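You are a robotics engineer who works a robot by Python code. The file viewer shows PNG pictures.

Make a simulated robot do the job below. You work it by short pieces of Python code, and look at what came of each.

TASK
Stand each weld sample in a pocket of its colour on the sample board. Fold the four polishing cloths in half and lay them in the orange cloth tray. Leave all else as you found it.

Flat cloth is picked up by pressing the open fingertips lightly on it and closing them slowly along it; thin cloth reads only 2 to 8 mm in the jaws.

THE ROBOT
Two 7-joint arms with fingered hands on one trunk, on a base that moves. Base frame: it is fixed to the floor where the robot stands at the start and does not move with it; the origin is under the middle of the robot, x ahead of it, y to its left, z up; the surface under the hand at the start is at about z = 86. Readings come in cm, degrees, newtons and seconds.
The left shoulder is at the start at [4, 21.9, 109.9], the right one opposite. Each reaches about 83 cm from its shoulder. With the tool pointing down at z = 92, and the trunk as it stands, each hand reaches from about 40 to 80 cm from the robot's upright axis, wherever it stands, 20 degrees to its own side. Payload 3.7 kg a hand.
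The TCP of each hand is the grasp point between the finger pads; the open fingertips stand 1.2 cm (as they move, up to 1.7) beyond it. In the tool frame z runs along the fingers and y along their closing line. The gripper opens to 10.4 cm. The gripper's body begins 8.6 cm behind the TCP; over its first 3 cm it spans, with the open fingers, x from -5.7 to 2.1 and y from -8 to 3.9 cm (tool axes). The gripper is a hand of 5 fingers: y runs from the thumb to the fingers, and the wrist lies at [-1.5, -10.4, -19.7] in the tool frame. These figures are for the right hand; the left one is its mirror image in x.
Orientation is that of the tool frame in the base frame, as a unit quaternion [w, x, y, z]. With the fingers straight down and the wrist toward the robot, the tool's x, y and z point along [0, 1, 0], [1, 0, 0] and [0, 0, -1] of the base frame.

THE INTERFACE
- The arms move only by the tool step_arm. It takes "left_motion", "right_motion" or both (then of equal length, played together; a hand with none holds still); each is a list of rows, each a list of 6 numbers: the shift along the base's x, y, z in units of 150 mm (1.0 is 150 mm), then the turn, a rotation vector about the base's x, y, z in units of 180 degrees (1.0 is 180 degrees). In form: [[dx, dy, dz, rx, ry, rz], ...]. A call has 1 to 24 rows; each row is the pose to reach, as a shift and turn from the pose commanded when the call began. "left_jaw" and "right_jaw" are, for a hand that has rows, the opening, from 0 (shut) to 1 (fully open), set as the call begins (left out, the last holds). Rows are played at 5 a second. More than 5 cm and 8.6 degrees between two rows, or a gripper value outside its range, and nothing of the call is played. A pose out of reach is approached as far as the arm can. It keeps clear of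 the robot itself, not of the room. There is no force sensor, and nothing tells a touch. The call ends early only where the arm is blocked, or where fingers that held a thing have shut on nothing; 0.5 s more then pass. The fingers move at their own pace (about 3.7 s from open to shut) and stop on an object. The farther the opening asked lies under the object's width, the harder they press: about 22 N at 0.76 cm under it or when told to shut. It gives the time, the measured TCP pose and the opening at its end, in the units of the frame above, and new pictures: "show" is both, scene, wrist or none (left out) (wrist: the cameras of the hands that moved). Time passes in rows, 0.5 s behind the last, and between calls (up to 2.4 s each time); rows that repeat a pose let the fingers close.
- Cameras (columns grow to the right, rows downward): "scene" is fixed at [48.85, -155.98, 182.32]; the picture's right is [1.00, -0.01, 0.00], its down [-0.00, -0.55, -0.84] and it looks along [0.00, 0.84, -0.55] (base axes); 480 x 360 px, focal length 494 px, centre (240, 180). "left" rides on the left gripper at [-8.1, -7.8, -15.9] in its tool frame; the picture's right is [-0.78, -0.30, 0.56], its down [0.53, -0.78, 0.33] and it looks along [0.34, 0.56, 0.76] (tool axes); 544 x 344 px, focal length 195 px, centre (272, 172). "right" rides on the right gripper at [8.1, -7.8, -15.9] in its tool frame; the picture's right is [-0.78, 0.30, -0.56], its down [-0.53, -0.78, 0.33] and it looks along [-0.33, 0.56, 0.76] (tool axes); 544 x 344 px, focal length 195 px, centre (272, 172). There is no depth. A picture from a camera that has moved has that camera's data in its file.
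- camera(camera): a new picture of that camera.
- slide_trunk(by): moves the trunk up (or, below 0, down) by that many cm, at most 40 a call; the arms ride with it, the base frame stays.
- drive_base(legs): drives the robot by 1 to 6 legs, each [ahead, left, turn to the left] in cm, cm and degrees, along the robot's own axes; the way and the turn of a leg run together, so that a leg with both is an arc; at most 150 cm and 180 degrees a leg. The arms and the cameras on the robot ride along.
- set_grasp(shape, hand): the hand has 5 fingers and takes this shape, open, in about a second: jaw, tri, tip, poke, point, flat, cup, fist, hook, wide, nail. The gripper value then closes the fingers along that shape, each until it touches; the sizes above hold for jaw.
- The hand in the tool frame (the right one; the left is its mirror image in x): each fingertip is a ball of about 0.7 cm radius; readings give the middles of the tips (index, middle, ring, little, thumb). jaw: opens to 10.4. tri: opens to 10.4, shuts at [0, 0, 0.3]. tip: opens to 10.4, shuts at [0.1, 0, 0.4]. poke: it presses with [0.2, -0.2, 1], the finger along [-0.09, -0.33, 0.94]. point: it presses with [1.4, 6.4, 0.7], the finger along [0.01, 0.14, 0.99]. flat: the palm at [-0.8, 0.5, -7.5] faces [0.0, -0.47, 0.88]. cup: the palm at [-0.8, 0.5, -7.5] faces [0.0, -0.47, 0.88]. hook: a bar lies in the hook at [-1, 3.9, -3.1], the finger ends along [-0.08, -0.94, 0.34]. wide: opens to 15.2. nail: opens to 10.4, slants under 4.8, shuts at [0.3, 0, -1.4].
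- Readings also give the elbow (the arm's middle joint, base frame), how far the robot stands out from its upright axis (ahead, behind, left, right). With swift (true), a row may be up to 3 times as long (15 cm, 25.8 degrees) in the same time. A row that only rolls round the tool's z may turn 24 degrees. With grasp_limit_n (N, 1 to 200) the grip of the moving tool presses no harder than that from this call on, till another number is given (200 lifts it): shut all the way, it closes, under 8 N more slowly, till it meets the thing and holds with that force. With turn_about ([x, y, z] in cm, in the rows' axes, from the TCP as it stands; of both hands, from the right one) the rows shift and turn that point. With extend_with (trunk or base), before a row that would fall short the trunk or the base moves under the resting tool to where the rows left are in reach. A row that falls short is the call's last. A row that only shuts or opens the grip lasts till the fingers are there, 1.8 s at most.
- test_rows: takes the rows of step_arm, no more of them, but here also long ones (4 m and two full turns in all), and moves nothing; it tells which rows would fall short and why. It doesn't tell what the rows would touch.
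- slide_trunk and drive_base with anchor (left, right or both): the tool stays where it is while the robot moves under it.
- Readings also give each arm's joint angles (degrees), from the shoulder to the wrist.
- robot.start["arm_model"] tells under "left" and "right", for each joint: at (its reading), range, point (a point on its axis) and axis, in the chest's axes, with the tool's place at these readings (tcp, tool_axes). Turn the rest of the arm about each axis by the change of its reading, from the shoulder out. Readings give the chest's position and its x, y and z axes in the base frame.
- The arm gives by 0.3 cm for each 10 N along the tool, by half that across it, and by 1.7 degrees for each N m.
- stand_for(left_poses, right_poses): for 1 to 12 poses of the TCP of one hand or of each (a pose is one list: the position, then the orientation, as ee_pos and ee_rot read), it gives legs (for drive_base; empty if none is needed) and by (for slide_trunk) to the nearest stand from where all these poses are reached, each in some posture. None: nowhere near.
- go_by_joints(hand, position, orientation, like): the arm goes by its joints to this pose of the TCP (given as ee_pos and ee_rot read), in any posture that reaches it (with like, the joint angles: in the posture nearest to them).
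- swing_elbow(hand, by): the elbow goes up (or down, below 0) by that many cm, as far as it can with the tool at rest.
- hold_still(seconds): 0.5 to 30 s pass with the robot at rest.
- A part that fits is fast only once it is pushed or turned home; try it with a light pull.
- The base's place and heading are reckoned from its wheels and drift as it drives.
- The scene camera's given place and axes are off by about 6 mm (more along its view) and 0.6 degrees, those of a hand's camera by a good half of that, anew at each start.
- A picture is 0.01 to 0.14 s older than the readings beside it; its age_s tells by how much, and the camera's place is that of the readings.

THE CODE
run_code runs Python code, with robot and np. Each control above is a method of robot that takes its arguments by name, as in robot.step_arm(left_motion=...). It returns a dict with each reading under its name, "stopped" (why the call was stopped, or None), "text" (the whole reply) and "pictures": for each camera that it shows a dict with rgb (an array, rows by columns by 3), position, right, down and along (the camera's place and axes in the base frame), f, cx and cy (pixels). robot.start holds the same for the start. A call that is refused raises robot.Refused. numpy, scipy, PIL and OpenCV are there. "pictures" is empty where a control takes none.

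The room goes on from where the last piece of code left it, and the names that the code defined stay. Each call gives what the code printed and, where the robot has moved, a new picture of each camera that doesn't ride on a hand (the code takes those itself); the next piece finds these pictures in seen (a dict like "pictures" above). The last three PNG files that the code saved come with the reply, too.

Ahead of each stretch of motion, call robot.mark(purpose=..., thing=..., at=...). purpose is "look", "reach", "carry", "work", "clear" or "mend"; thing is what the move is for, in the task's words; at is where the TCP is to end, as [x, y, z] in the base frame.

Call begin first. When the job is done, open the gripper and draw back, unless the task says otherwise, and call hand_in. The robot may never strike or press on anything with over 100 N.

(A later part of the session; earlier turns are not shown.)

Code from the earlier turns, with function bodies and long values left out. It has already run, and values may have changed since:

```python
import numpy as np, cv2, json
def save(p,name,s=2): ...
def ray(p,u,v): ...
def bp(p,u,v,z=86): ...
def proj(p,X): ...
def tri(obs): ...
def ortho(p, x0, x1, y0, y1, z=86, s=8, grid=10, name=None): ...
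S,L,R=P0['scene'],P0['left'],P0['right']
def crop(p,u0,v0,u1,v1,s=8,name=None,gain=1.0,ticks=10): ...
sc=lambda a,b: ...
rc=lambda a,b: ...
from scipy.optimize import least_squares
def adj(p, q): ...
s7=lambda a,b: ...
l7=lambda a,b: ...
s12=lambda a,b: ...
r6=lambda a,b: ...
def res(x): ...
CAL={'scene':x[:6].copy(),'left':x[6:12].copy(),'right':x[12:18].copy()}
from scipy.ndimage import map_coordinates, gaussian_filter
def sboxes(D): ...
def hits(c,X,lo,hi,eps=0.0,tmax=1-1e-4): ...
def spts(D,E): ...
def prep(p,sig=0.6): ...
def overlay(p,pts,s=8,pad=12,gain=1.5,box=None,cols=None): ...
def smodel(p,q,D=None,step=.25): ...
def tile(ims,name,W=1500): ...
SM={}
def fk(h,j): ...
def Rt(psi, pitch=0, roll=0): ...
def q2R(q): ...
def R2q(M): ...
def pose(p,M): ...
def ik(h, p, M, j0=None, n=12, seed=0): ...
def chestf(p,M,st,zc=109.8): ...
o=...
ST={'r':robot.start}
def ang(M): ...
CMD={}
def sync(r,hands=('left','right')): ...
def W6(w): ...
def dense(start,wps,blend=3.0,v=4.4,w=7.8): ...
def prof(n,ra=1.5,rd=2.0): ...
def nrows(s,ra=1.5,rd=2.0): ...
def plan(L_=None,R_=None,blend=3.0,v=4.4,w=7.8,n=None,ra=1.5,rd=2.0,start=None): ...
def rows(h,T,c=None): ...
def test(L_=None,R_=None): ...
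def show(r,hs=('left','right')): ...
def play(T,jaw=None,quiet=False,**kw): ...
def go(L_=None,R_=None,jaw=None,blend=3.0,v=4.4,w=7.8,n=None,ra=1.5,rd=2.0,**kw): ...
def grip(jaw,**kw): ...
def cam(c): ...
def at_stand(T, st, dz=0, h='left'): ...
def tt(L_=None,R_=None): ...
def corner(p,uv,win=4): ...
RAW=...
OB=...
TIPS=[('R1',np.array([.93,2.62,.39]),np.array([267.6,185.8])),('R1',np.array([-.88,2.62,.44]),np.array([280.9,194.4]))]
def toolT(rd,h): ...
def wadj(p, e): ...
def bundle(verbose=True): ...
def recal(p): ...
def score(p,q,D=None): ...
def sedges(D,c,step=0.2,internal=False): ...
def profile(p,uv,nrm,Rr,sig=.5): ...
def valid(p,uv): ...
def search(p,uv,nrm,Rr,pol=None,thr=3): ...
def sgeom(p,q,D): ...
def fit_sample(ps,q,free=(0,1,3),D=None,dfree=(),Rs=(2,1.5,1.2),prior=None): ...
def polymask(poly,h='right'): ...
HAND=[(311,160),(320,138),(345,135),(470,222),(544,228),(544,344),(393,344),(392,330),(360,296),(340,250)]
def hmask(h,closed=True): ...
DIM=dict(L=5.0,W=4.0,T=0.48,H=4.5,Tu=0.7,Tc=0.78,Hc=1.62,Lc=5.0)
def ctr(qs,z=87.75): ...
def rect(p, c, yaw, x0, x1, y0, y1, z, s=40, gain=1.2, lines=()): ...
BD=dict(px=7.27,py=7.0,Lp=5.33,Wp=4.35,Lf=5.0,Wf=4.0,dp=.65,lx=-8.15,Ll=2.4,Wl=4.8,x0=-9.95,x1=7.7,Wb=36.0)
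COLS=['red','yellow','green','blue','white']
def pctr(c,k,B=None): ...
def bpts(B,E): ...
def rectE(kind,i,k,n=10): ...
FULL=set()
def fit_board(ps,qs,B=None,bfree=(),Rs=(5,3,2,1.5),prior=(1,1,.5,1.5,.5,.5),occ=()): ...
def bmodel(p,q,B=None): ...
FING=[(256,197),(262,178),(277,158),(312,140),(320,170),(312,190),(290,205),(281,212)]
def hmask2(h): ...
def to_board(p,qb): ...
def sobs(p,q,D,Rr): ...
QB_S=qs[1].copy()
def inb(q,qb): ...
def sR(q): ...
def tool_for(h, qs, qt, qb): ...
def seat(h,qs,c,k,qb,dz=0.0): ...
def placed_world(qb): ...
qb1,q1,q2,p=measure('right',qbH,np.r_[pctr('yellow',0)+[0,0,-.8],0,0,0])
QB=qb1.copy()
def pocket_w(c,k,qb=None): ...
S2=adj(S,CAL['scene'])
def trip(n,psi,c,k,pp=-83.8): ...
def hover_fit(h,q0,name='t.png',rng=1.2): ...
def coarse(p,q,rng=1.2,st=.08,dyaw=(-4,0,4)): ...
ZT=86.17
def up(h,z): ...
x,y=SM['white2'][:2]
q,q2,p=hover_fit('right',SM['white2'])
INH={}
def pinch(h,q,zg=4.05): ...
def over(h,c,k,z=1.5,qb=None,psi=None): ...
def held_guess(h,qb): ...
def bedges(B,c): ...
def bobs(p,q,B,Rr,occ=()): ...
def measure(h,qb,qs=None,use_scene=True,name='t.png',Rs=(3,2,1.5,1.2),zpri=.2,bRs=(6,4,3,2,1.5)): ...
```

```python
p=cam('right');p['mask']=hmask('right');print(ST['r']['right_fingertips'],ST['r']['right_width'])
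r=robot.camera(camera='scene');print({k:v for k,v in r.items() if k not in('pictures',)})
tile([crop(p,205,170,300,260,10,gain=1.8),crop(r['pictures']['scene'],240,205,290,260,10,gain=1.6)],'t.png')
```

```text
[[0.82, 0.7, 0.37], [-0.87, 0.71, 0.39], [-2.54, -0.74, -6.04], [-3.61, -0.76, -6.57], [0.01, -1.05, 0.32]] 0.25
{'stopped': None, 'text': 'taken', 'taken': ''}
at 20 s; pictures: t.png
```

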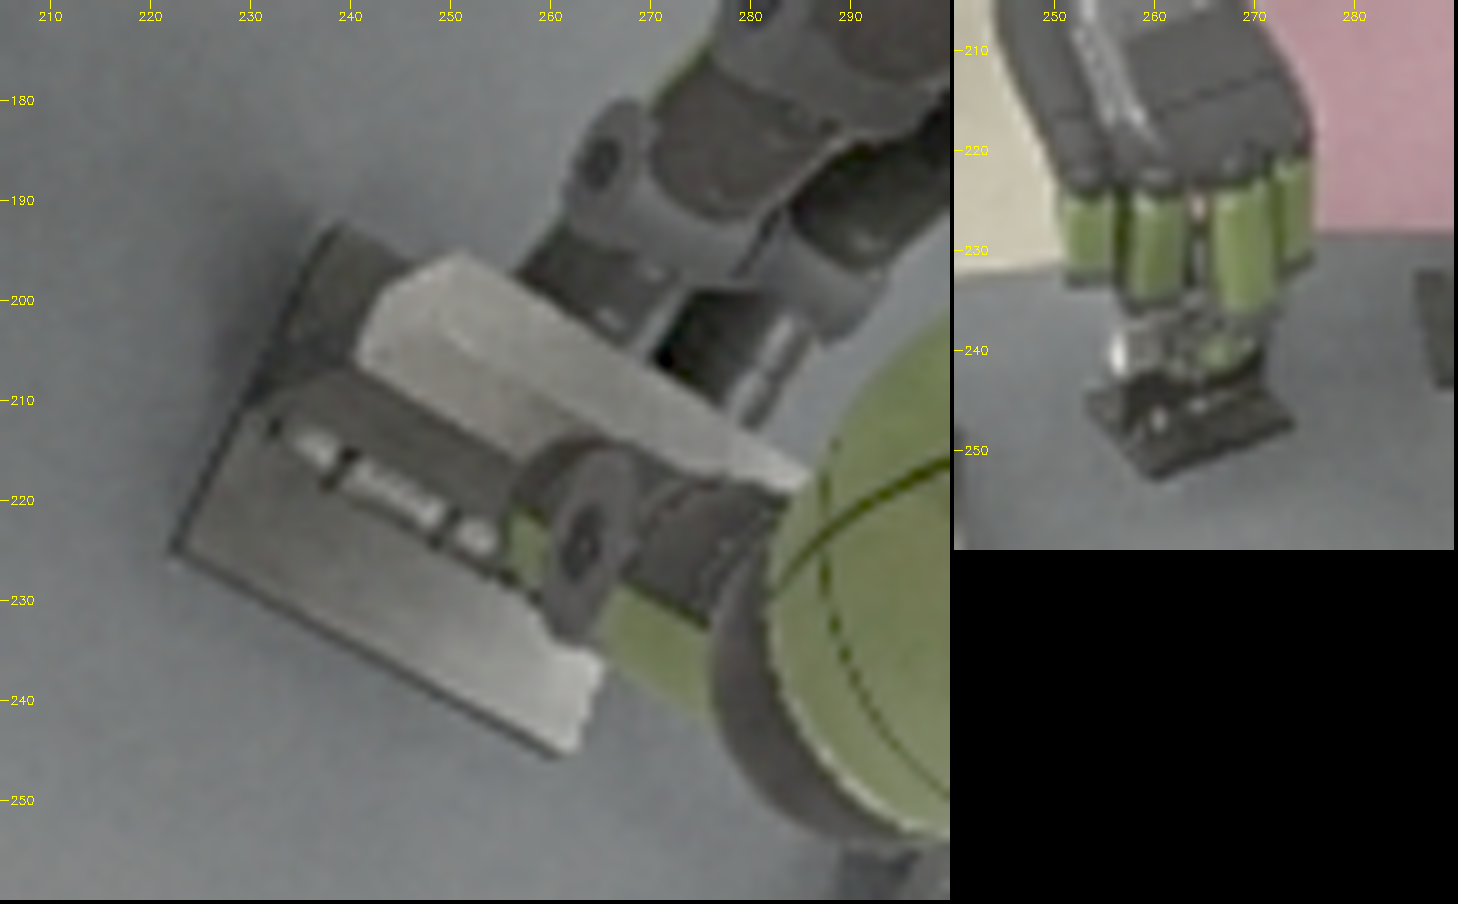

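```python
def pinch(h,q,zg=4.05):
    tp,M=toolT(ST['r'],h); c=CMD[h]; off=c[:3]-tp; dpsi=((q[3]-90-ang(M)[0])+90)%180-90
    tgt=[q[0]+off[0],q[1]+off[1],q[2]+zg,c[3]+dpsi]
    go(**{'L_' if h=='left' else 'R_':[[tgt[0],tgt[1],tgt[2]+2.2,tgt[3]],tgt]},v=2.5,blend=1.5,quiet=True)
    r=grip({h:0},grasp_limit_n=15)
    p=cam(h);p['mask']=hmask(h); qq,_,i=fit_sample([p],np.r_[q[:4],0,0],free=(0,1,2,3),Rs=(3,2,1.5,1.2),prior=(1,1,.15,5,5,5))
    tp,M=toolT(r,h); INH[h]=M.T@(qq[:3]-tp); ft=np.array(r[h+'_fingertips']); gap=(ft[0,1]+ft[1,1])/2-ft[4,1]
    print('gripped',qq.round(2),i,'in hand',INH[h].round(2),'tips',ft[[0,1,4]].tolist(),'gap',round(gap,2))
    assert 1.55<gap<2.3 and i['inl']>60
    return p,qq
o=over('right','white',0)
robot.mark(purpose='carry',thing='white weld sample',at=[float(o[0]),float(o[1]),91.2])
r=go(R_=[up('right',97.5),[o[0]+1.5,o[1]+3,97.5,o[3],3],o],blend=[4,3]);print(r['right_fingertips'])
qb1,q1,q2,p=measure('right',QB);print(pctr('white',0))
```

```text
right pos [39.89, -76.53, 93.55] ang [-83.6   3.   -0.2] cmd [ 40.03 -76.59  93.46 -84.07   3.     0.  ] w 0.22 j [114.4, 81.5, -114.0, 61.9, -123.7, 74.7, -112.3] elb [10.21, -53.01, 111.91]
t 23.1 stopped None chest [0.17, -0.23, 109.89] base [0.11, -0.21, -0.1]
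[[0.82, 0.7, 0.37], [-1.04, 0.69, 0.5], [-2.51, -0.35, -6.48], [-3.7, -0.47, -7.12], [0.01, -1.05, 0.32]]
guess [ -3.92 -14.03   1.63   0.14  -0.59   1.37]
board [ 42.28 -61.99  88.08   6.28   0.6   -1.37] {'n': 169, 'inl': 166, 'tot': 626}
hand cam [ -3.88 -14.01   1.58  -3.06  -0.21  -0.03] {'n': 102, 'inl': 90, 'tot': 152}
both [ -3.87 -14.04   1.56  -2.28  -0.23  -0.37] {'n': 231, 'inl': 189, 'tot': 300}
[ -3.60690776 -14.           0.        ]
at 23 s; pictures: scene, t.png
```

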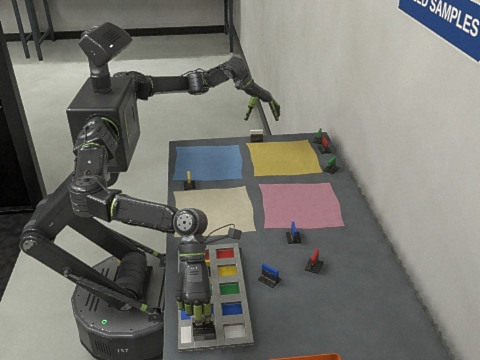

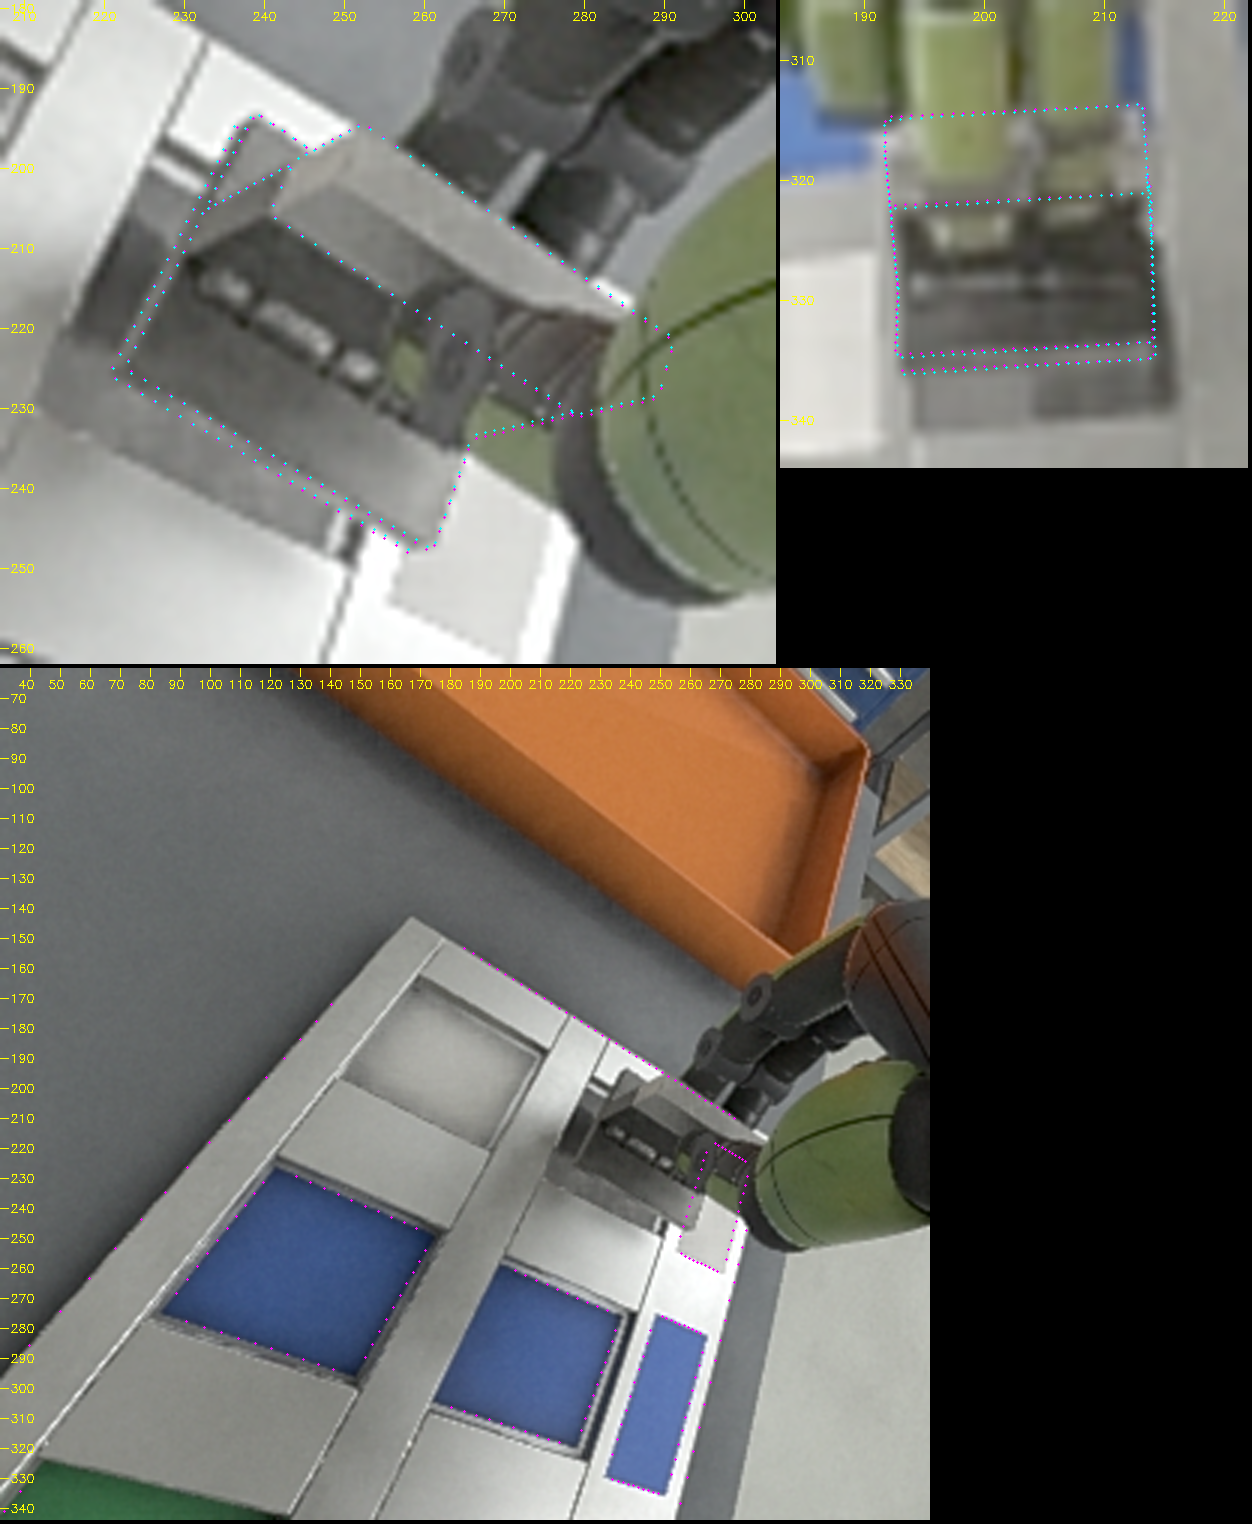

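```python
def fit_board(ps,qs,B=None,bfree=(),Rs=(5,3,2,1.5),prior=(1,1,.5,1.5,.04,.04),occ=()):
    B=dict(B or BD);qs=[np.array(q,float) for q in qs];q0=[q.copy() for q in qs];m=len(ps)
    for Rr in Rs:
        obs=[bobs(p,q,B,Rr,occ) for p,q in zip(ps,qs)]; fs=max(.4,Rr/4)
        def un(x):
            BB=dict(B);BB.update(zip(bfree,x[6*m:]));return [x[6*i:6*i+6] for i in range(m)],BB
        def rs(x,raw=False):
            Q,BB=un(x); r=np.concatenate([w*((proj(p,bpts(BB,E)@sR(q).T+q[:3])-t)*n).sum(1) for q,(p,E,t,n,w) in zip(Q,obs)])
            if raw: return r
            return np.concatenate([np.sign(r)*fs*np.sqrt(np.log1p((r/fs)**2))]+[(q-a)/np.array(prior)*.3 for q,a in zip(Q,q0)]+[[BB[k]-BD[k] for k in bfree]])
        f=least_squares(rs,np.r_[np.concatenate(qs),[B[k] for k in bfree]]);qs,B=un(f.x)
    w=np.concatenate([o[4] for o in obs]); r=rs(f.x,True)
    return qs,B,dict(n=int((w>.3).sum()),inl=int(((w>.3)&(np.abs(r)<.5*w)).sum()),tot=len(w),rms=round(float(np.sqrt((r[w>.3]**2).mean())),2))
QB[4:6]=[-.1,-.3]
pW=p
qb1,q1,q2,p=measure('right',QB)
```

```text
guess [ -3.98 -14.06   1.57   0.17   0.09   0.33]
board [ 4.232e+01 -6.197e+01  8.790e+01  6.260e+00 -8.000e-02 -3.300e-01] {'n': 169, 'inl': 150, 'tot': 626, 'rms': 0.25}
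hand cam [ -3.93 -14.04   1.52  -3.05   0.54  -1.03] {'n': 104, 'inl': 89, 'tot': 152}
both [ -3.9  -14.03   1.57  -2.57   0.41  -1.34] {'n': 228, 'inl': 196, 'tot': 300}
at 23 s; pictures: t.png
```

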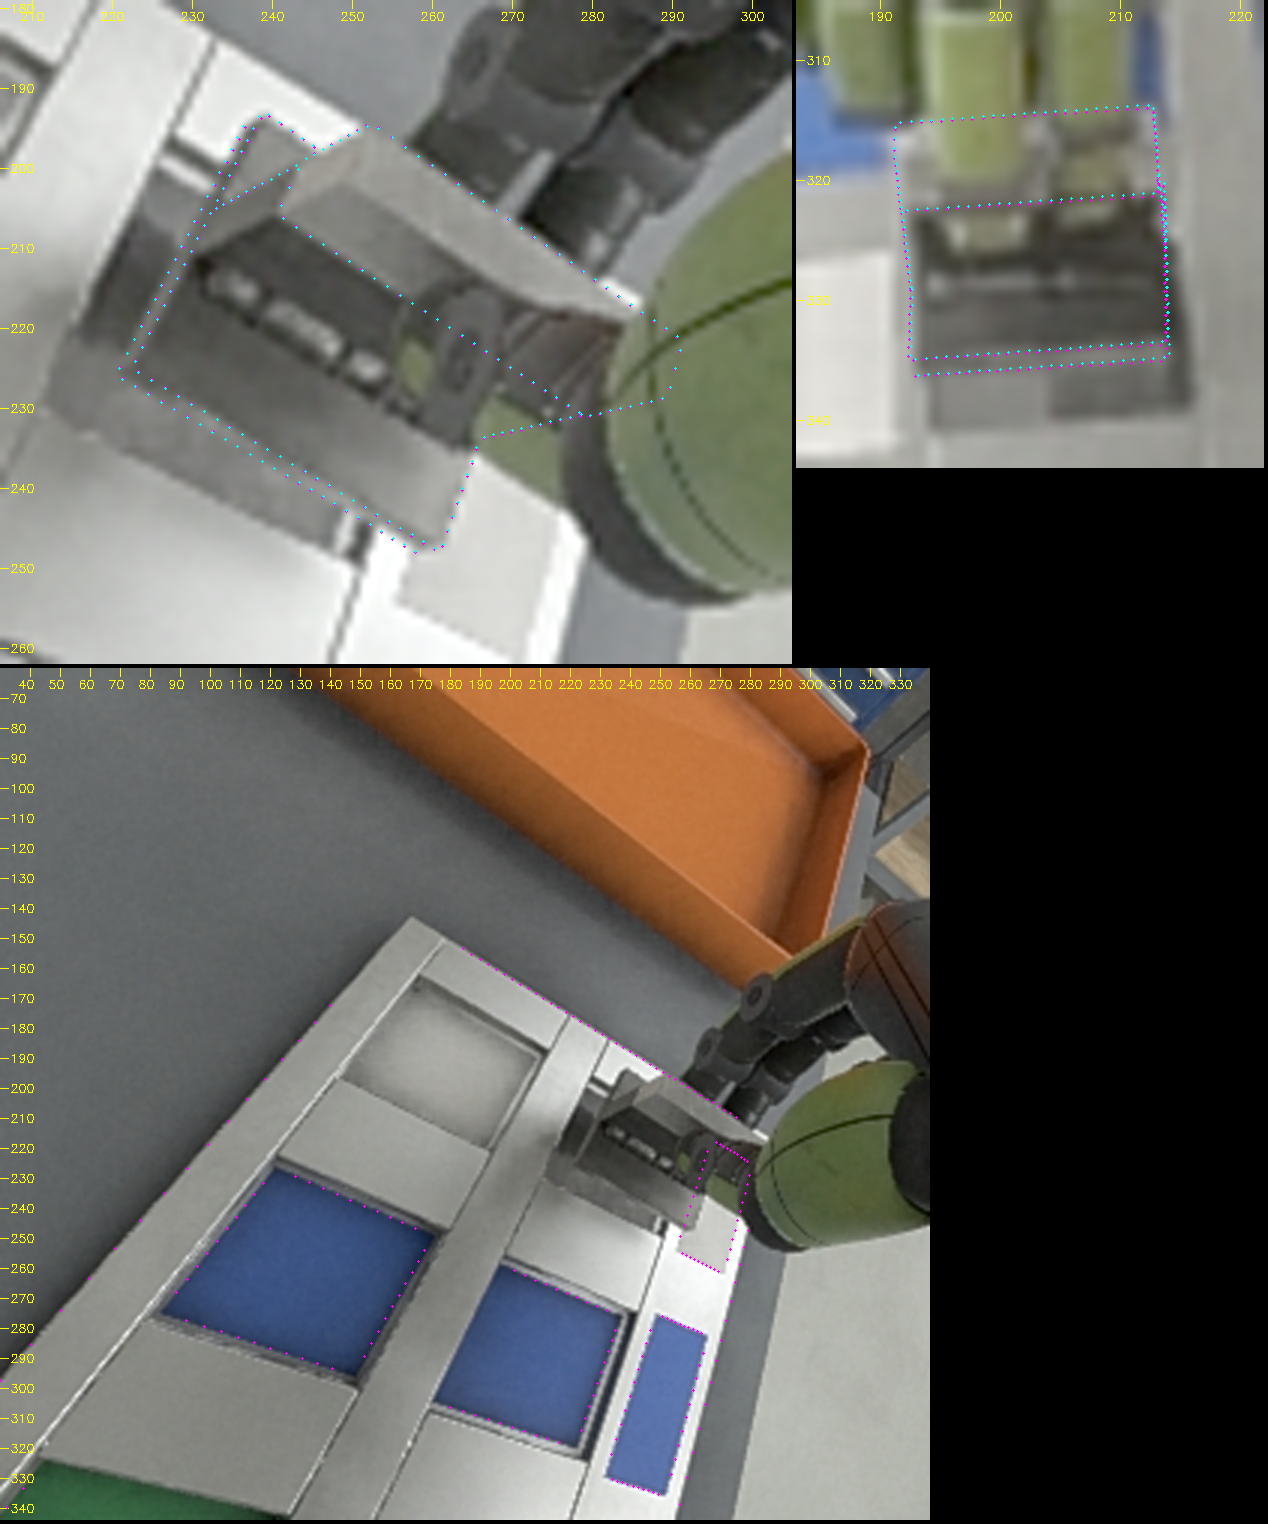

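```python
qs_=np.array([-3.9,-14.03,1.56,-2.6,0.2,-.7])
r=seat('right',qs_,'white',0,qb1,dz=-.05)
qb1,q1,q2,p=measure('right',qb1,np.r_[pctr('white',0)+[0,0,-.8],0,0,0],use_scene=True,Rs=(1.5,1.2))
```

```text
right pos [40.36, -76.44, 91.25] ang [-81.1   3.4  -0.7] cmd [ 40.39 -76.52  91.05 -81.43   3.19  -0.71] w 0.18 j [111.1, 81.4, -114.9, 62.0, -122.7, 70.4, -111.9] elb [10.39, -53.0, 111.5]
t 24.6 stopped None chest [0.15, -0.19, 109.9] base [0.11, -0.21, -0.1]
board [ 4.231e+01 -6.198e+01  8.789e+01  6.270e+00 -5.000e-02 -3.600e-01] {'n': 161, 'inl': 139, 'tot': 626, 'rms': 0.3}
hand cam [ -3.73 -14.15  -1.    -0.22   0.38   0.95] {'n': 101, 'inl': 91, 'tot': 152}
both [ -3.75 -14.15  -1.02  -0.39   0.55   1.67] {'n': 196, 'inl': 153, 'tot': 291}
at 25 s; pictures: scene, t.png
```

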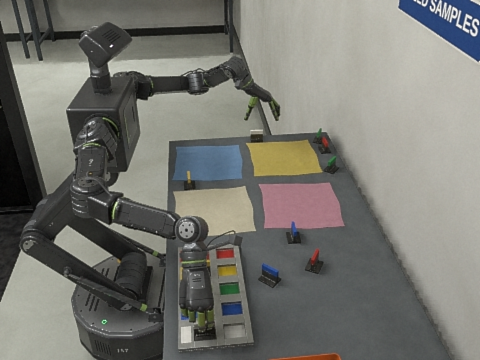

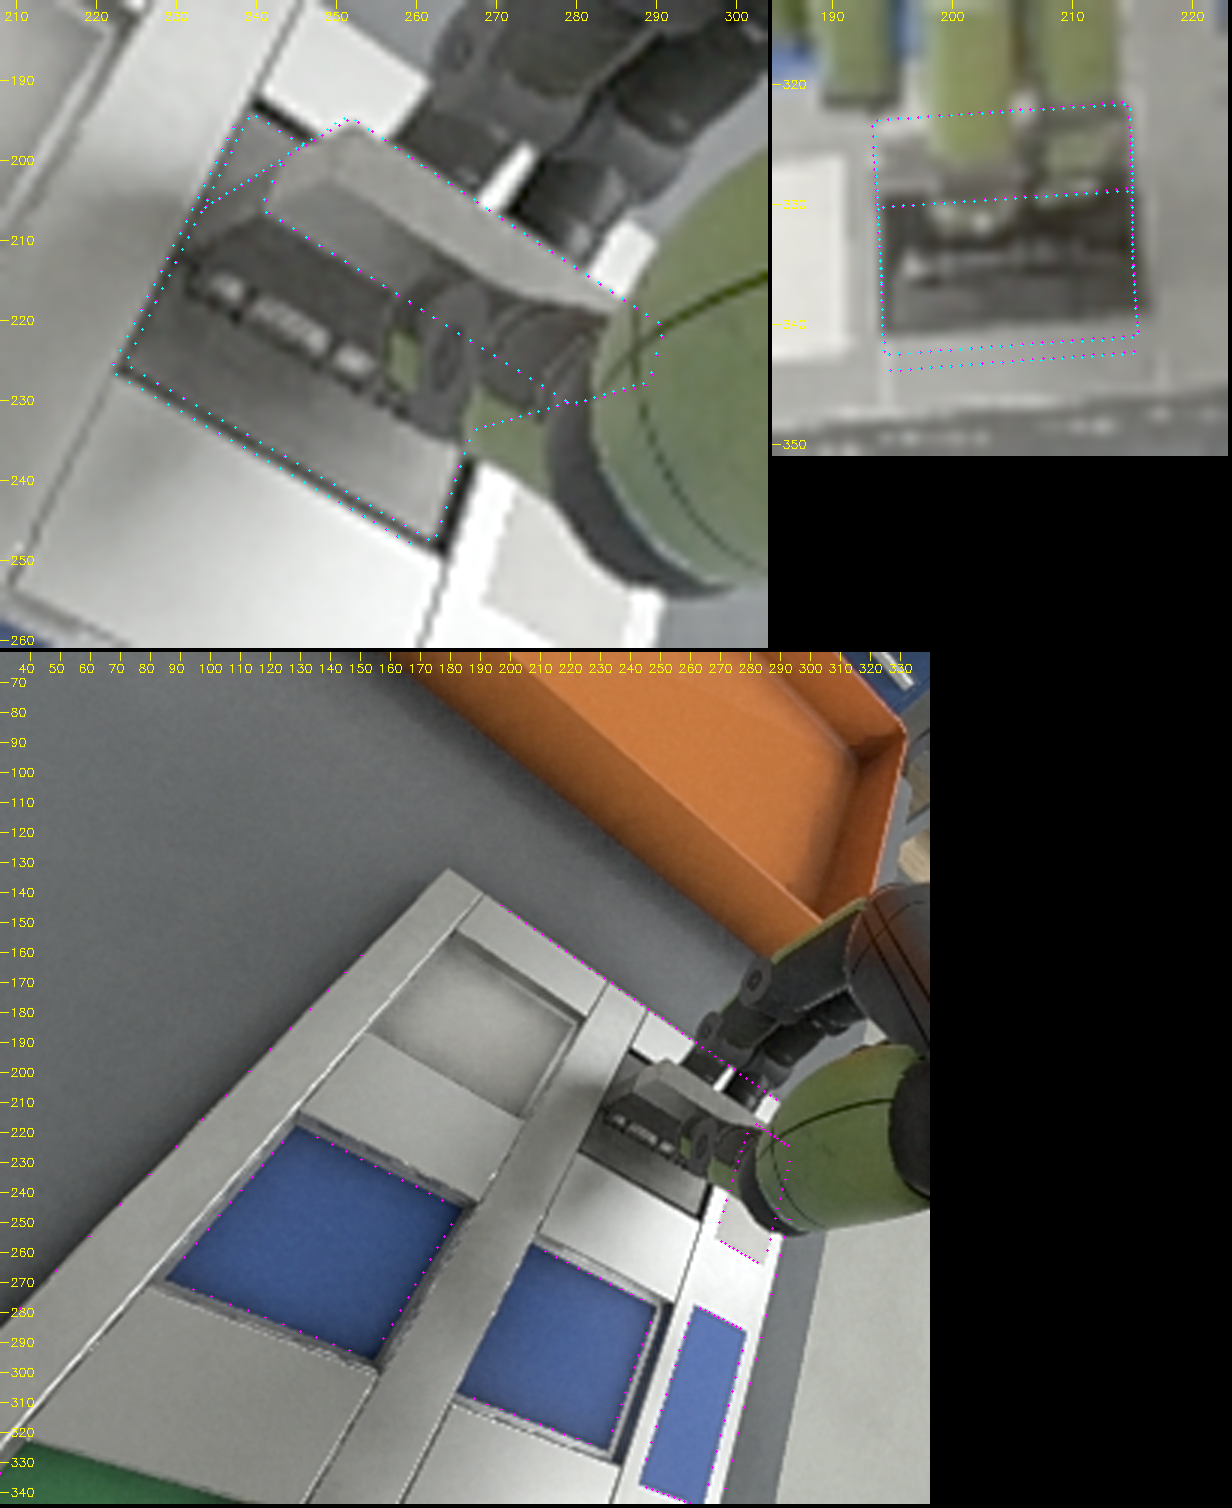

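```python
def release(h,c,k):
    robot.mark(purpose='clear',thing=c+' weld sample',at=[float(CMD[h][0]),float(CMD[h][1]),96.5])
    r=grip({h:.28},quiet=True); FULL.add((c,k)); return r
release('right','white',0)
robot.mark(purpose='reach',thing='blue and yellow weld samples',at=[64.4,-39.5,90.2])
r=robot.set_grasp(shape='tri',hand='left');ST['r']=r
x,y=SM['blue1'][:2];a,b=SM['yellow1'][:2]
TR=[up('right',96.5),[x,y,96.5,3.9],[x,y,94.5,3.9]];TL=[[a+1,b+1.5,98,6.9],[a,b,94.5,6.9]]
T=plan(TL,TR,blend={'left':2.5,'right':[2.5,2]});print(len(T['left']),tt(T['left'],T['right']))
r=play(T,{'right':.34,'left':.34})
qR,q2,p=hover_fit('right',SM['blue1'],'t.png')
qL,q2,p=hover_fit('left',SM['yellow1'],'t2.png');save(p,'w.png');print(r['left_fingertips'])
```

```text
15 every row is in reach
left pos [30.41, -10.52, 94.48] ang [6.3 0.6 0. ] cmd [ 30.45 -10.53  94.5    6.9    0.     0.  ] w 3.53 j [111.9, -8.7, -93.6, 116.3, 77.7, -98.9, 130.1] elb [32.89, 15.1, 121.4]
right pos [64.26, -39.39, 94.57] ang [ 4.3 -0.1  0.1] cmd [ 64.33 -39.48  94.5    3.9    0.     0.  ] w 3.38 j [102.9, 51.7, -104.0, 64.7, -87.0, 53.4, -170.3] elb [24.7, -45.6, 114.3]
t 30.6 stopped None chest [0.19, -0.25, 109.93] base [0.11, -0.21, -0.1]
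fixed z [ 64.41 -39.26  86.17  93.96] {'n': 137, 'inl': 127, 'tot': 172} free z [ 64.31 -39.2   86.43  93.89] {'n': 131, 'inl': 125, 'tot': 172}
fixed z [ 29.99 -11.46  86.17  97.3 ] {'n': 130, 'inl': 96, 'tot': 172} free z [ 29.95 -11.49  86.27  97.56] {'n': 109, 'inl': 91, 'tot': 151}
[[-0.84, 2.47, 0.34], [0.93, 2.46, 0.38], [2.46, -0.66, -5.46], [3.76, -0.94, -6.17], [0.06, -2.51, 0.3]]
at 31 s; pictures: scene, t.png, t2.png, w.png
```

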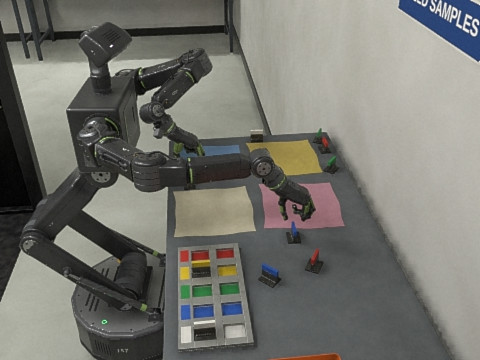

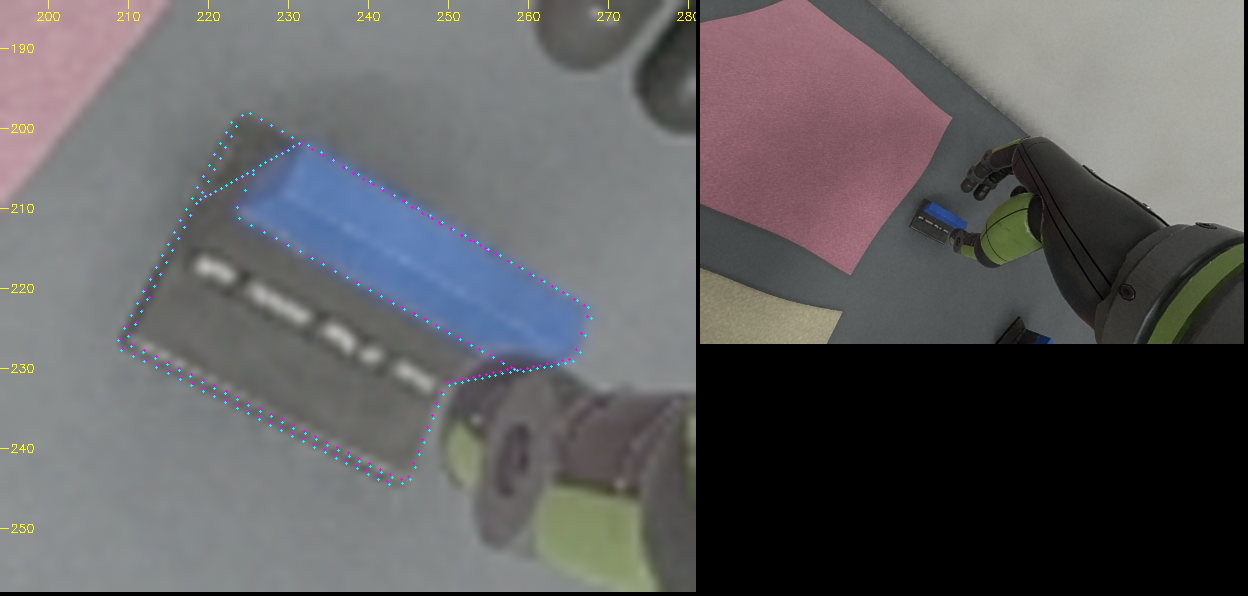

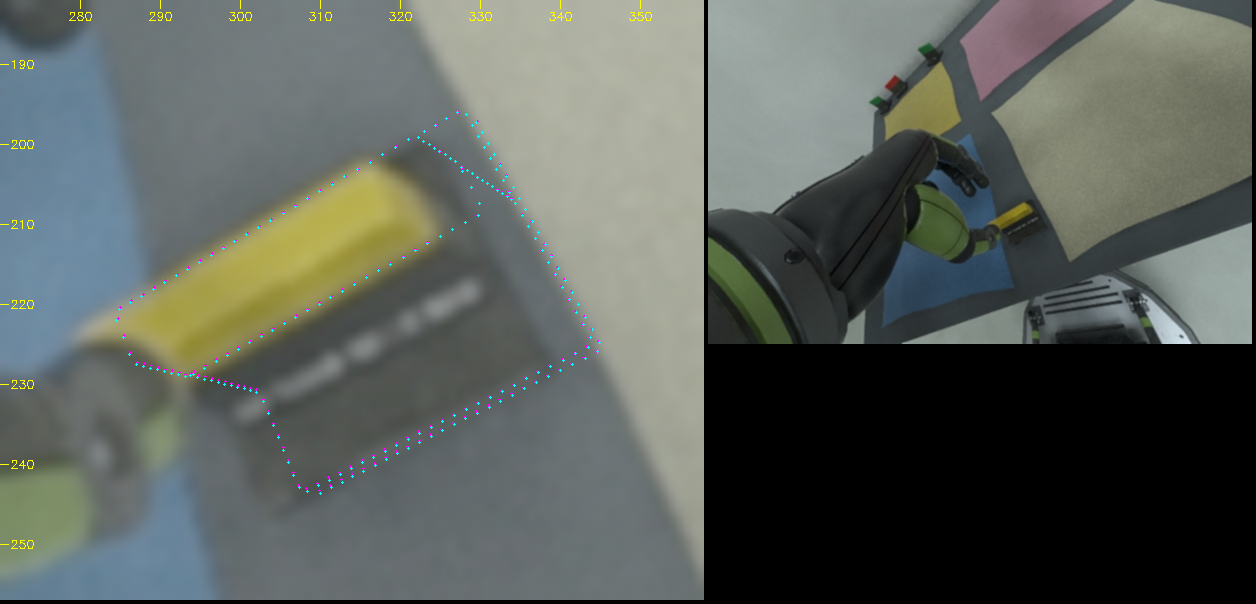

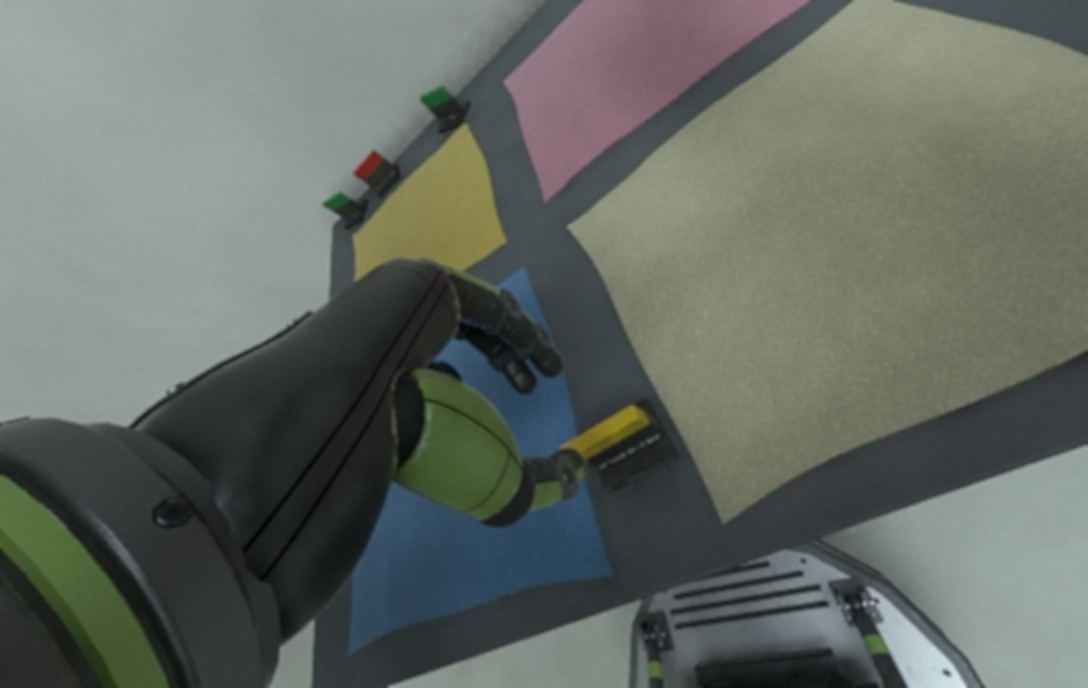

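```python
pL1=p
for uv in [(283.5,114),(272.5,101.5),(251.5,40.5),(233,60),(253.5,120),(262.5,133),(362,261),(306,287),(175,327)]: print(uv,corner(pL1,uv).round(2))
tile([crop(pL1,240,160,295,210,14,gain=2.0),crop(pL1,270,190,350,255,10,gain=2.0)],'t.png')
```

```text
(283.5, 114) [283.14 113.2 ]
(272.5, 101.5) [272.5  101.28]
(251.5, 40.5) [251.41  40.97]
(233, 60) [232.48  61.15]
(253.5, 120) [253.51 120.61]
(262.5, 133) [262.35 133.28]
(362, 261) [361.82 262.05]
(306, 287) [306.42 287.81]
(175, 327) [174.09 328.13]
at 31 s; pictures: t.png
```

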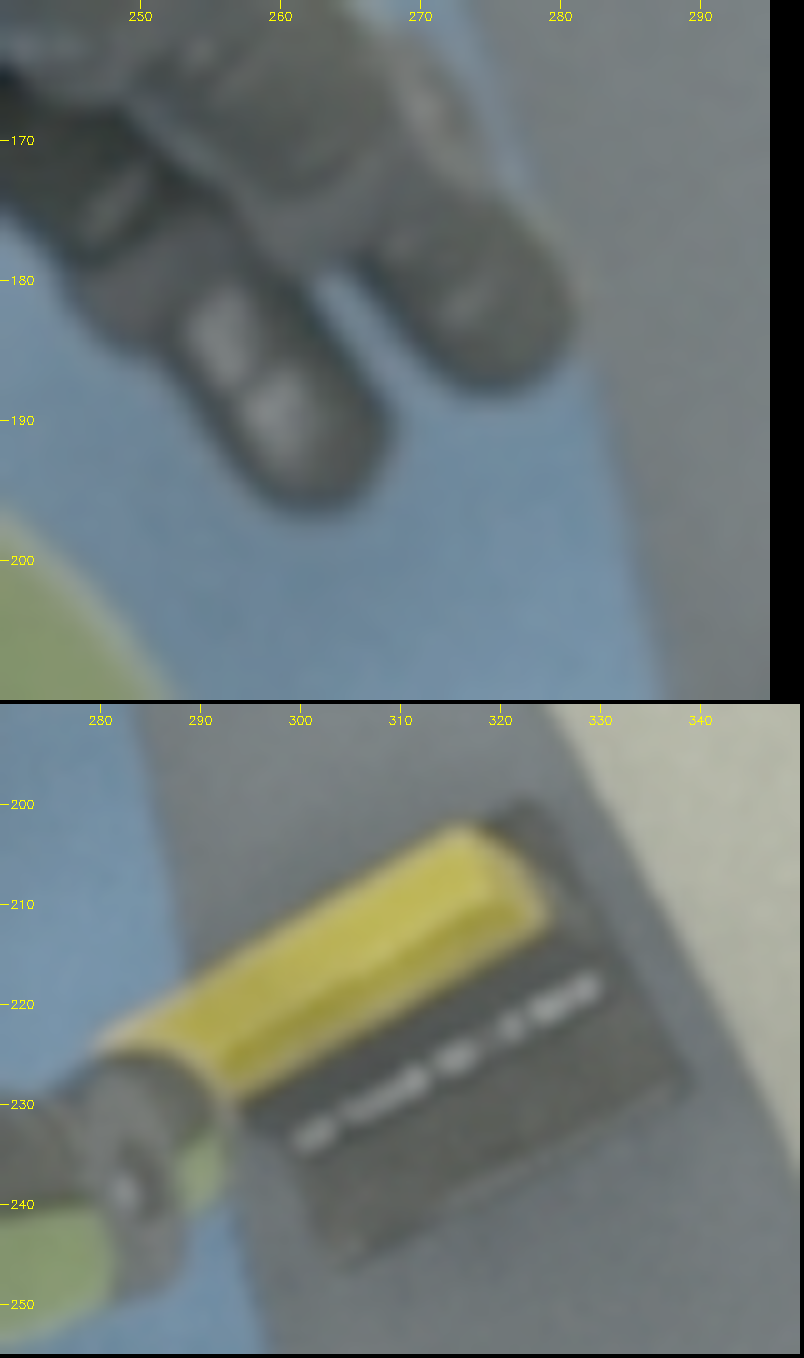

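```python
RAW['L1']=('left',pL1['raw'],pL1['rd'])
for n,uv in dict(bfl=(283.14,113.2),pnl=(272.5,101.28),pfl=(251.41,40.97),yfr=(232.48,61.15),ynr=(253.51,120.61),blfr=(262.35,133.28),bnl=(361.82,262.05),blnr=(306.42,287.81)).items(): OB.append(('L1',n,np.array(uv)))
OB+=[('S','bnl',corner(S,s12(97,617))),('S','blnr',corner(S,s12(84,481)))]
TIPS+=[('L1',np.array([-.84,2.47,.34]),np.array([240+495/14,160+312/14])),('L1',np.array([.93,2.46,.38]),np.array([240+312/14,160+435/14]))]
cal,zt,zb,E_,X_=bundle(); print({k:v.round(1)[:2] for k,v in X_.items()})
CAL['left']=cal['left']
def hmask(h,closed=True):
    th=[(255,215),(261,209),(270,211),(283,215),(290,205),(305,192),(335,186),(345,246),(298,257),(280,251),(265,237),(258,233),(254,225)] if closed else [(247,235),(254,227),(264,227),(278,231),(285,212),(305,194),(335,190),(345,248),(298,272),(280,266),(262,260),(250,250)]
    o=np.array([1.5,-4.5]) if h=='left' else 0
    return polymask(np.array(th)+o,h)|polymask(np.array(HAND)+o*1.5,h)
def hmask2(h): return hmask(h)|polymask(np.array(FING)+(np.array([1.5,-4.5]) if h=='left' else 0),h)
def coarse(p,q,rng=1.2,st=.08,dyaw=(-4,0,4)):
    g=prep(p,.5); best=(-1,None); q=np.array(q,float)
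    ds=np.array([[a,b,0] for a in np.arange(-rng,rng+.01,st) for b in np.arange(-rng,rng+.01,st)])
    f=lambda Q:np.stack([map_coordinates(g[...,c],[Q[...,1]-.5,Q[...,0]-.5],order=1,mode='nearest') for c in range(3)],-1)
    for dy in dyaw:
        q1=q.copy();q1[3]+=dy; E,X,uv,n,pol=sgeom(p,q1,DIM); X=X@sR(q1).T+q1[:3]; UV=proj(p,X[None]+ds[:,None])
        G=np.linalg.norm(f(UV+.8*n)-f(UV-.8*n),axis=-1); cap=E[:,0]==2
        s=(np.minimum(G,np.where(cap,50,14))*valid(p,uv)*np.where(cap&(E[:,1]!=0),2,1)).mean(1); i=s.argmax()
        if s[i]>best[0]: q2=q1.copy();q2[:3]+=ds[i];best=(s[i],q2)
    return best[1]
qL,q2,p=hover_fit('left',SM['yellow1'],'t2.png')
```

```text
{'scene': array([-1.01, -0.4 ,  1.39, -0.09, -0.1 , -0.87]), 'left': array([ 0.01, -0.06, -0.06, -0.8 , -0.06, -0.07]), 'right': array([ 0.14, -0.16,  0.76, -0.01, -0.24, -0.16])} zt 85.73 0.21 zb 87.2 0.24
{'L': array([ 0.25,  0.4 , -0.51,  0.15,  0.01,  0.22]), 'R': array([ 0.12, -0.23, -0.11, -0.16,  0.08,  0.07]), 'R1': array([ 0.08, -0.14, -0.07,  0.09, -0.2 ,  0.09]), 'L1': array([-0.26, -0.15,  0.7 ,  0.21,  0.45,  0.32])}
big res [('S', 'ynr', array([-0.9, -2.2])), ('S', 'pnl', array([ 0. , -2.2])), ('S', 'pfr', array([0.1, 2.6])), ('R', 'bfl', array([1. , 1.6])), ('S', 'yfl', array([1.7, 0.3])), ('S', 'blfr', array([-1.5, -3.4])), ('R1', 'bfl', array([-2.2,  1.1])), ('L1', 'pfl', array([-2.2,  0.8])), ('L1', 'blfr', array([ 1.2, -2.3])), ('L1', 'blnr', array([-2.5,  1.5])), ('S', 'bnl', array([-0.3, -7.1])), ('S', 'blnr', array([ 2.9, 13.8]))] tips [ 0.  -0.2 -0.1  0.2 -0.1  0.1  0.7 -0.3]
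{'B_fl': array([ 47.8, -43.4]), 'B_fr': array([ 52. , -78.9]), 'B_nl': array([ 30.5, -45.7]), 'B_nr': array([ 34.5, -81.2]), 'bfl': array([ 50. , -11.5]), 'bfr': array([ 53.3, -36.3]), 'blfr': array([48.9, -6.3]), 'blnr': array([22.4, -7. ]), 'bnl': array([ 23.6, -14.6]), 'pfl': array([80. , -9.1]), 'pfr': array([ 81. , -33.9]), 'pnl': array([ 54.7, -10. ]), 'pnr': array([ 55.9, -35. ]), 'yfl': array([75.8, 22.3]), 'yfr': array([78.5, -2.2]), 'ynr': array([53.2, -5. ])}
fixed z [ 29.75 -11.09  86.17  97.21] {'n': 132, 'inl': 95, 'tot': 172} free z [ 29.47 -11.31  86.95  97.59] {'n': 137, 'inl': 111, 'tot': 172}
at 31 s; pictures: t2.png
```

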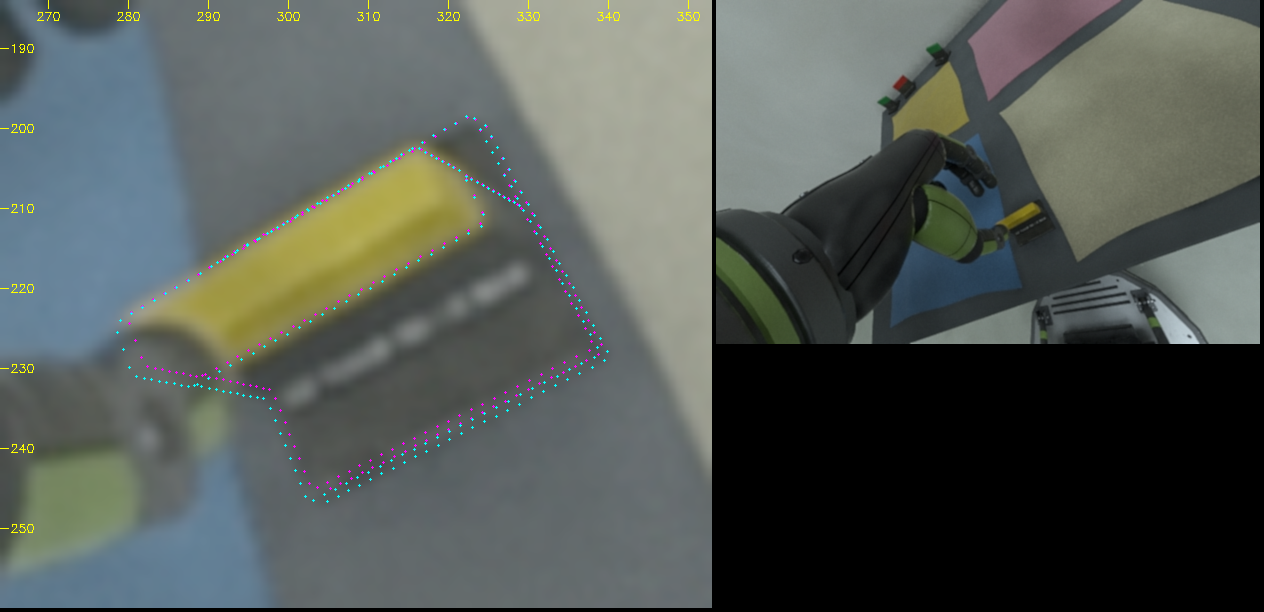

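```python
print(OB[-2:]); OB[-2]=('S','bnl',np.array(s12(97,617)));OB[-1]=('S','blnr',np.array(s12(84,481)))
cal,zt,zb,E_,X_=bundle(); print({k:v.round(1)[:2] for k,v in X_.items()})
CAL['left']=cal['left']
qL,q2,p=hover_fit('left',SM['yellow1'],'t2.png')
```

```text
[('S', 'bnl', array([167.94845919, 192.45058126])), ('S', 'blnr', array([165.76437413, 171.96944094]))]
{'scene': array([-0.3 , -0.5 , -0.54,  0.08, -0.42,  0.22]), 'left': array([ 0.04,  0.18,  0.53, -0.26, -0.15, -0.24]), 'right': array([ 0.08, -0.21,  0.5 , -0.09, -0.03,  0.12])} zt 86.06 0.21 zb 87.6 0.24
{'L': array([-0.08,  0.15, -0.01,  0.03,  0.09,  0.2 ]), 'R': array([-0.05, -0.2 , -0.01, -0.18,  0.09, -0.09]), 'R1': array([-0.04, -0.17, -0.06, -0.  , -0.11, -0.11]), 'L1': array([ 0.23,  0.19, -0.02,  0.19, -0.14,  0.16])}
big res [('S', 'bfl', array([-0. ,  1.8])), ('R1', 'bfl', array([-2.2,  1.3])), ('L1', 'bfl', array([1.9, 0.8]))] tips [-0.  -0.2 -0.3 -0.   0.1  0.1  0.4 -0. ]
{'B_fl': array([ 47.4, -43.4]), 'B_fr': array([ 51.3, -79.5]), 'B_nl': array([ 29.9, -45.5]), 'B_nr': array([ 33.7, -81.4]), 'bfl': array([ 49.9, -11.4]), 'bfr': array([ 53. , -36.2]), 'blfr': array([48.8, -6.3]), 'blnr': array([23.6, -7.4]), 'bnl': array([ 24.7, -14.3]), 'pfl': array([79.9, -9.3]), 'pfr': array([ 80.8, -34.3]), 'pnl': array([ 54.6, -10. ]), 'pnr': array([ 55.5, -35. ]), 'yfl': array([75.8, 22.1]), 'yfr': array([78.5, -2.3]), 'ynr': array([53.2, -4.9])}
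fixed z [ 29.87 -10.98  86.17  97.84] {'n': 112, 'inl': 97, 'tot': 152} free z [ 29.78 -11.06  86.45  97.62] {'n': 110, 'inl': 98, 'tot': 152}
at 31 s; pictures: t2.png
```

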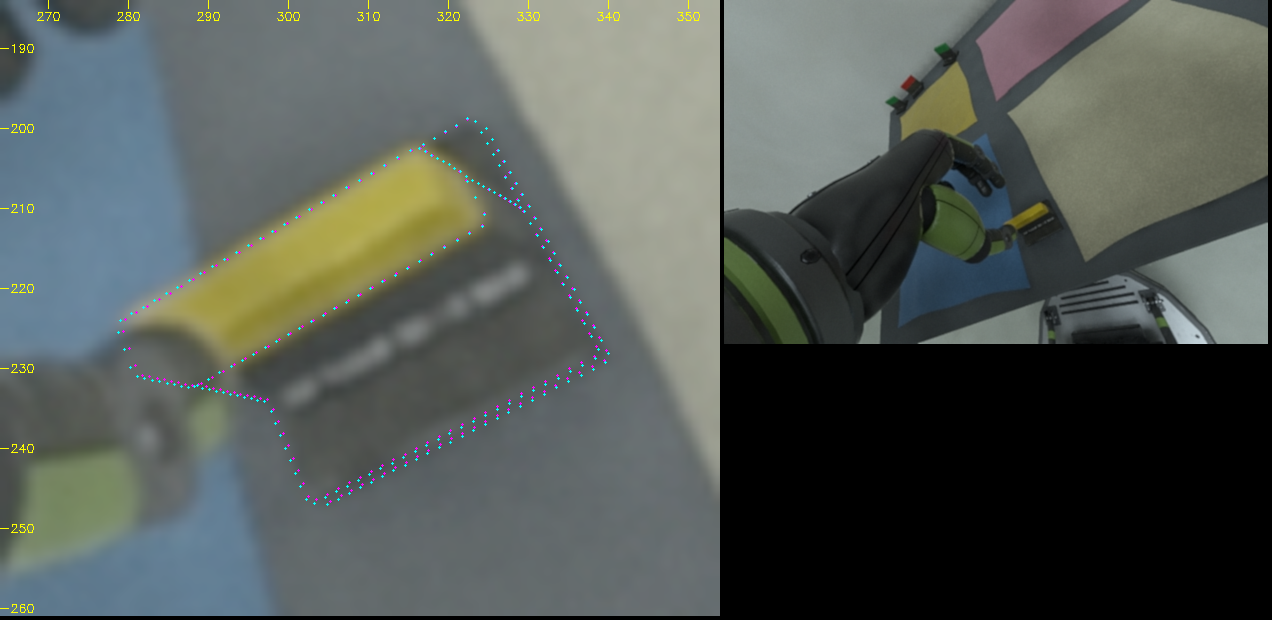

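```python
def pinch(Q,zg=4.05):
    T={}
    for h,q in Q.items():
        tp,M=toolT(ST['r'],h); c=CMD[h]; off=c[:3]-tp; dpsi=((q[3]-90-ang(M)[0])+90)%180-90
        t=[q[0]+off[0],q[1]+off[1],q[2]+zg,c[3]+dpsi]; T['L_' if h=='left' else 'R_']=[[t[0],t[1],t[2]+2.2,t[3]],t]
    go(**T,v=2.5,blend=1.5,quiet=True)
    r=grip({h:0 for h in Q},grasp_limit_n=15); ims=[];ok=True
    for h,q in Q.items():
        p=cam(h);p['mask']=hmask(h); qq,_,i=fit_sample([p],np.r_[q[:4],0,0],free=(0,1,2,3),Rs=(3,2,1.5,1.2),prior=(1,1,.15,5,5,5))
        tp,M=toolT(r,h); INH[h]=M.T@(qq[:3]-tp); ft=np.array(r[h+'_fingertips']); gap=(ft[0,1]+ft[1,1])/2-ft[4,1]
        print(h,'gripped',qq.round(2),i,'in hand',INH[h].round(2),'tips',ft[[0,1,4]].tolist(),'gap',round(gap,2))
        ims.append(overlay(p,[smodel(p,qq,None,.2)],pad=12,s=7,gain=1.8)); ok&=(1.55<gap<2.3 and i['inl']>50)
    tile(ims,'g.png'); assert ok
qL=np.array([29.84,-11.0,86.25,97.7]);qR=np.array([64.37,-39.24,86.27,93.9])
pinch({'left':qL,'right':qR})
```

```text
left pos [29.78, -10.92, 90.35] ang [ 7.9  0.5 -0. ] cmd [ 29.88 -11.01  90.3    8.28   0.     0.  ] w 0.4 j [103.6, -11.5, -96.6, 116.1, 71.2, -102.4, 134.1] elb [33.91, 13.59, 116.99]
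right pos [64.34, -39.23, 90.37] ang [ 3.8 -0.1  0.2] cmd [ 64.44 -39.33  90.32   3.5    0.     0.  ] w 0.25 j [98.8, 52.0, -105.0, 65.8, -88.8, 48.5, -168.1] elb [24.89, -45.7, 112.71]
t 35.7 stopped None chest [0.27, -0.28, 109.9] base [0.11, -0.21, -0.1]
left gripped [ 29.63 -11.15  86.59  97.82   0.     0.  ] {'n': 97, 'inl': 89, 'tot': 152} in hand [-0.2  -0.21  3.76] tips [[-0.79, 1.01, 0.45], [0.94, 0.91, 0.44], [0.0, -0.79, 0.36]] gap 1.75
right gripped [ 64.2  -39.24  86.51  93.39   0.     0.  ] {'n': 102, 'inl': 94, 'tot': 153} in hand [-0.02 -0.13  3.86] tips [[0.93, 0.8, 0.41], [-1.01, 0.96, 0.38], [0.04, -0.87, 0.33]] gap 1.75
at 36 s; pictures: scene, g.png
```

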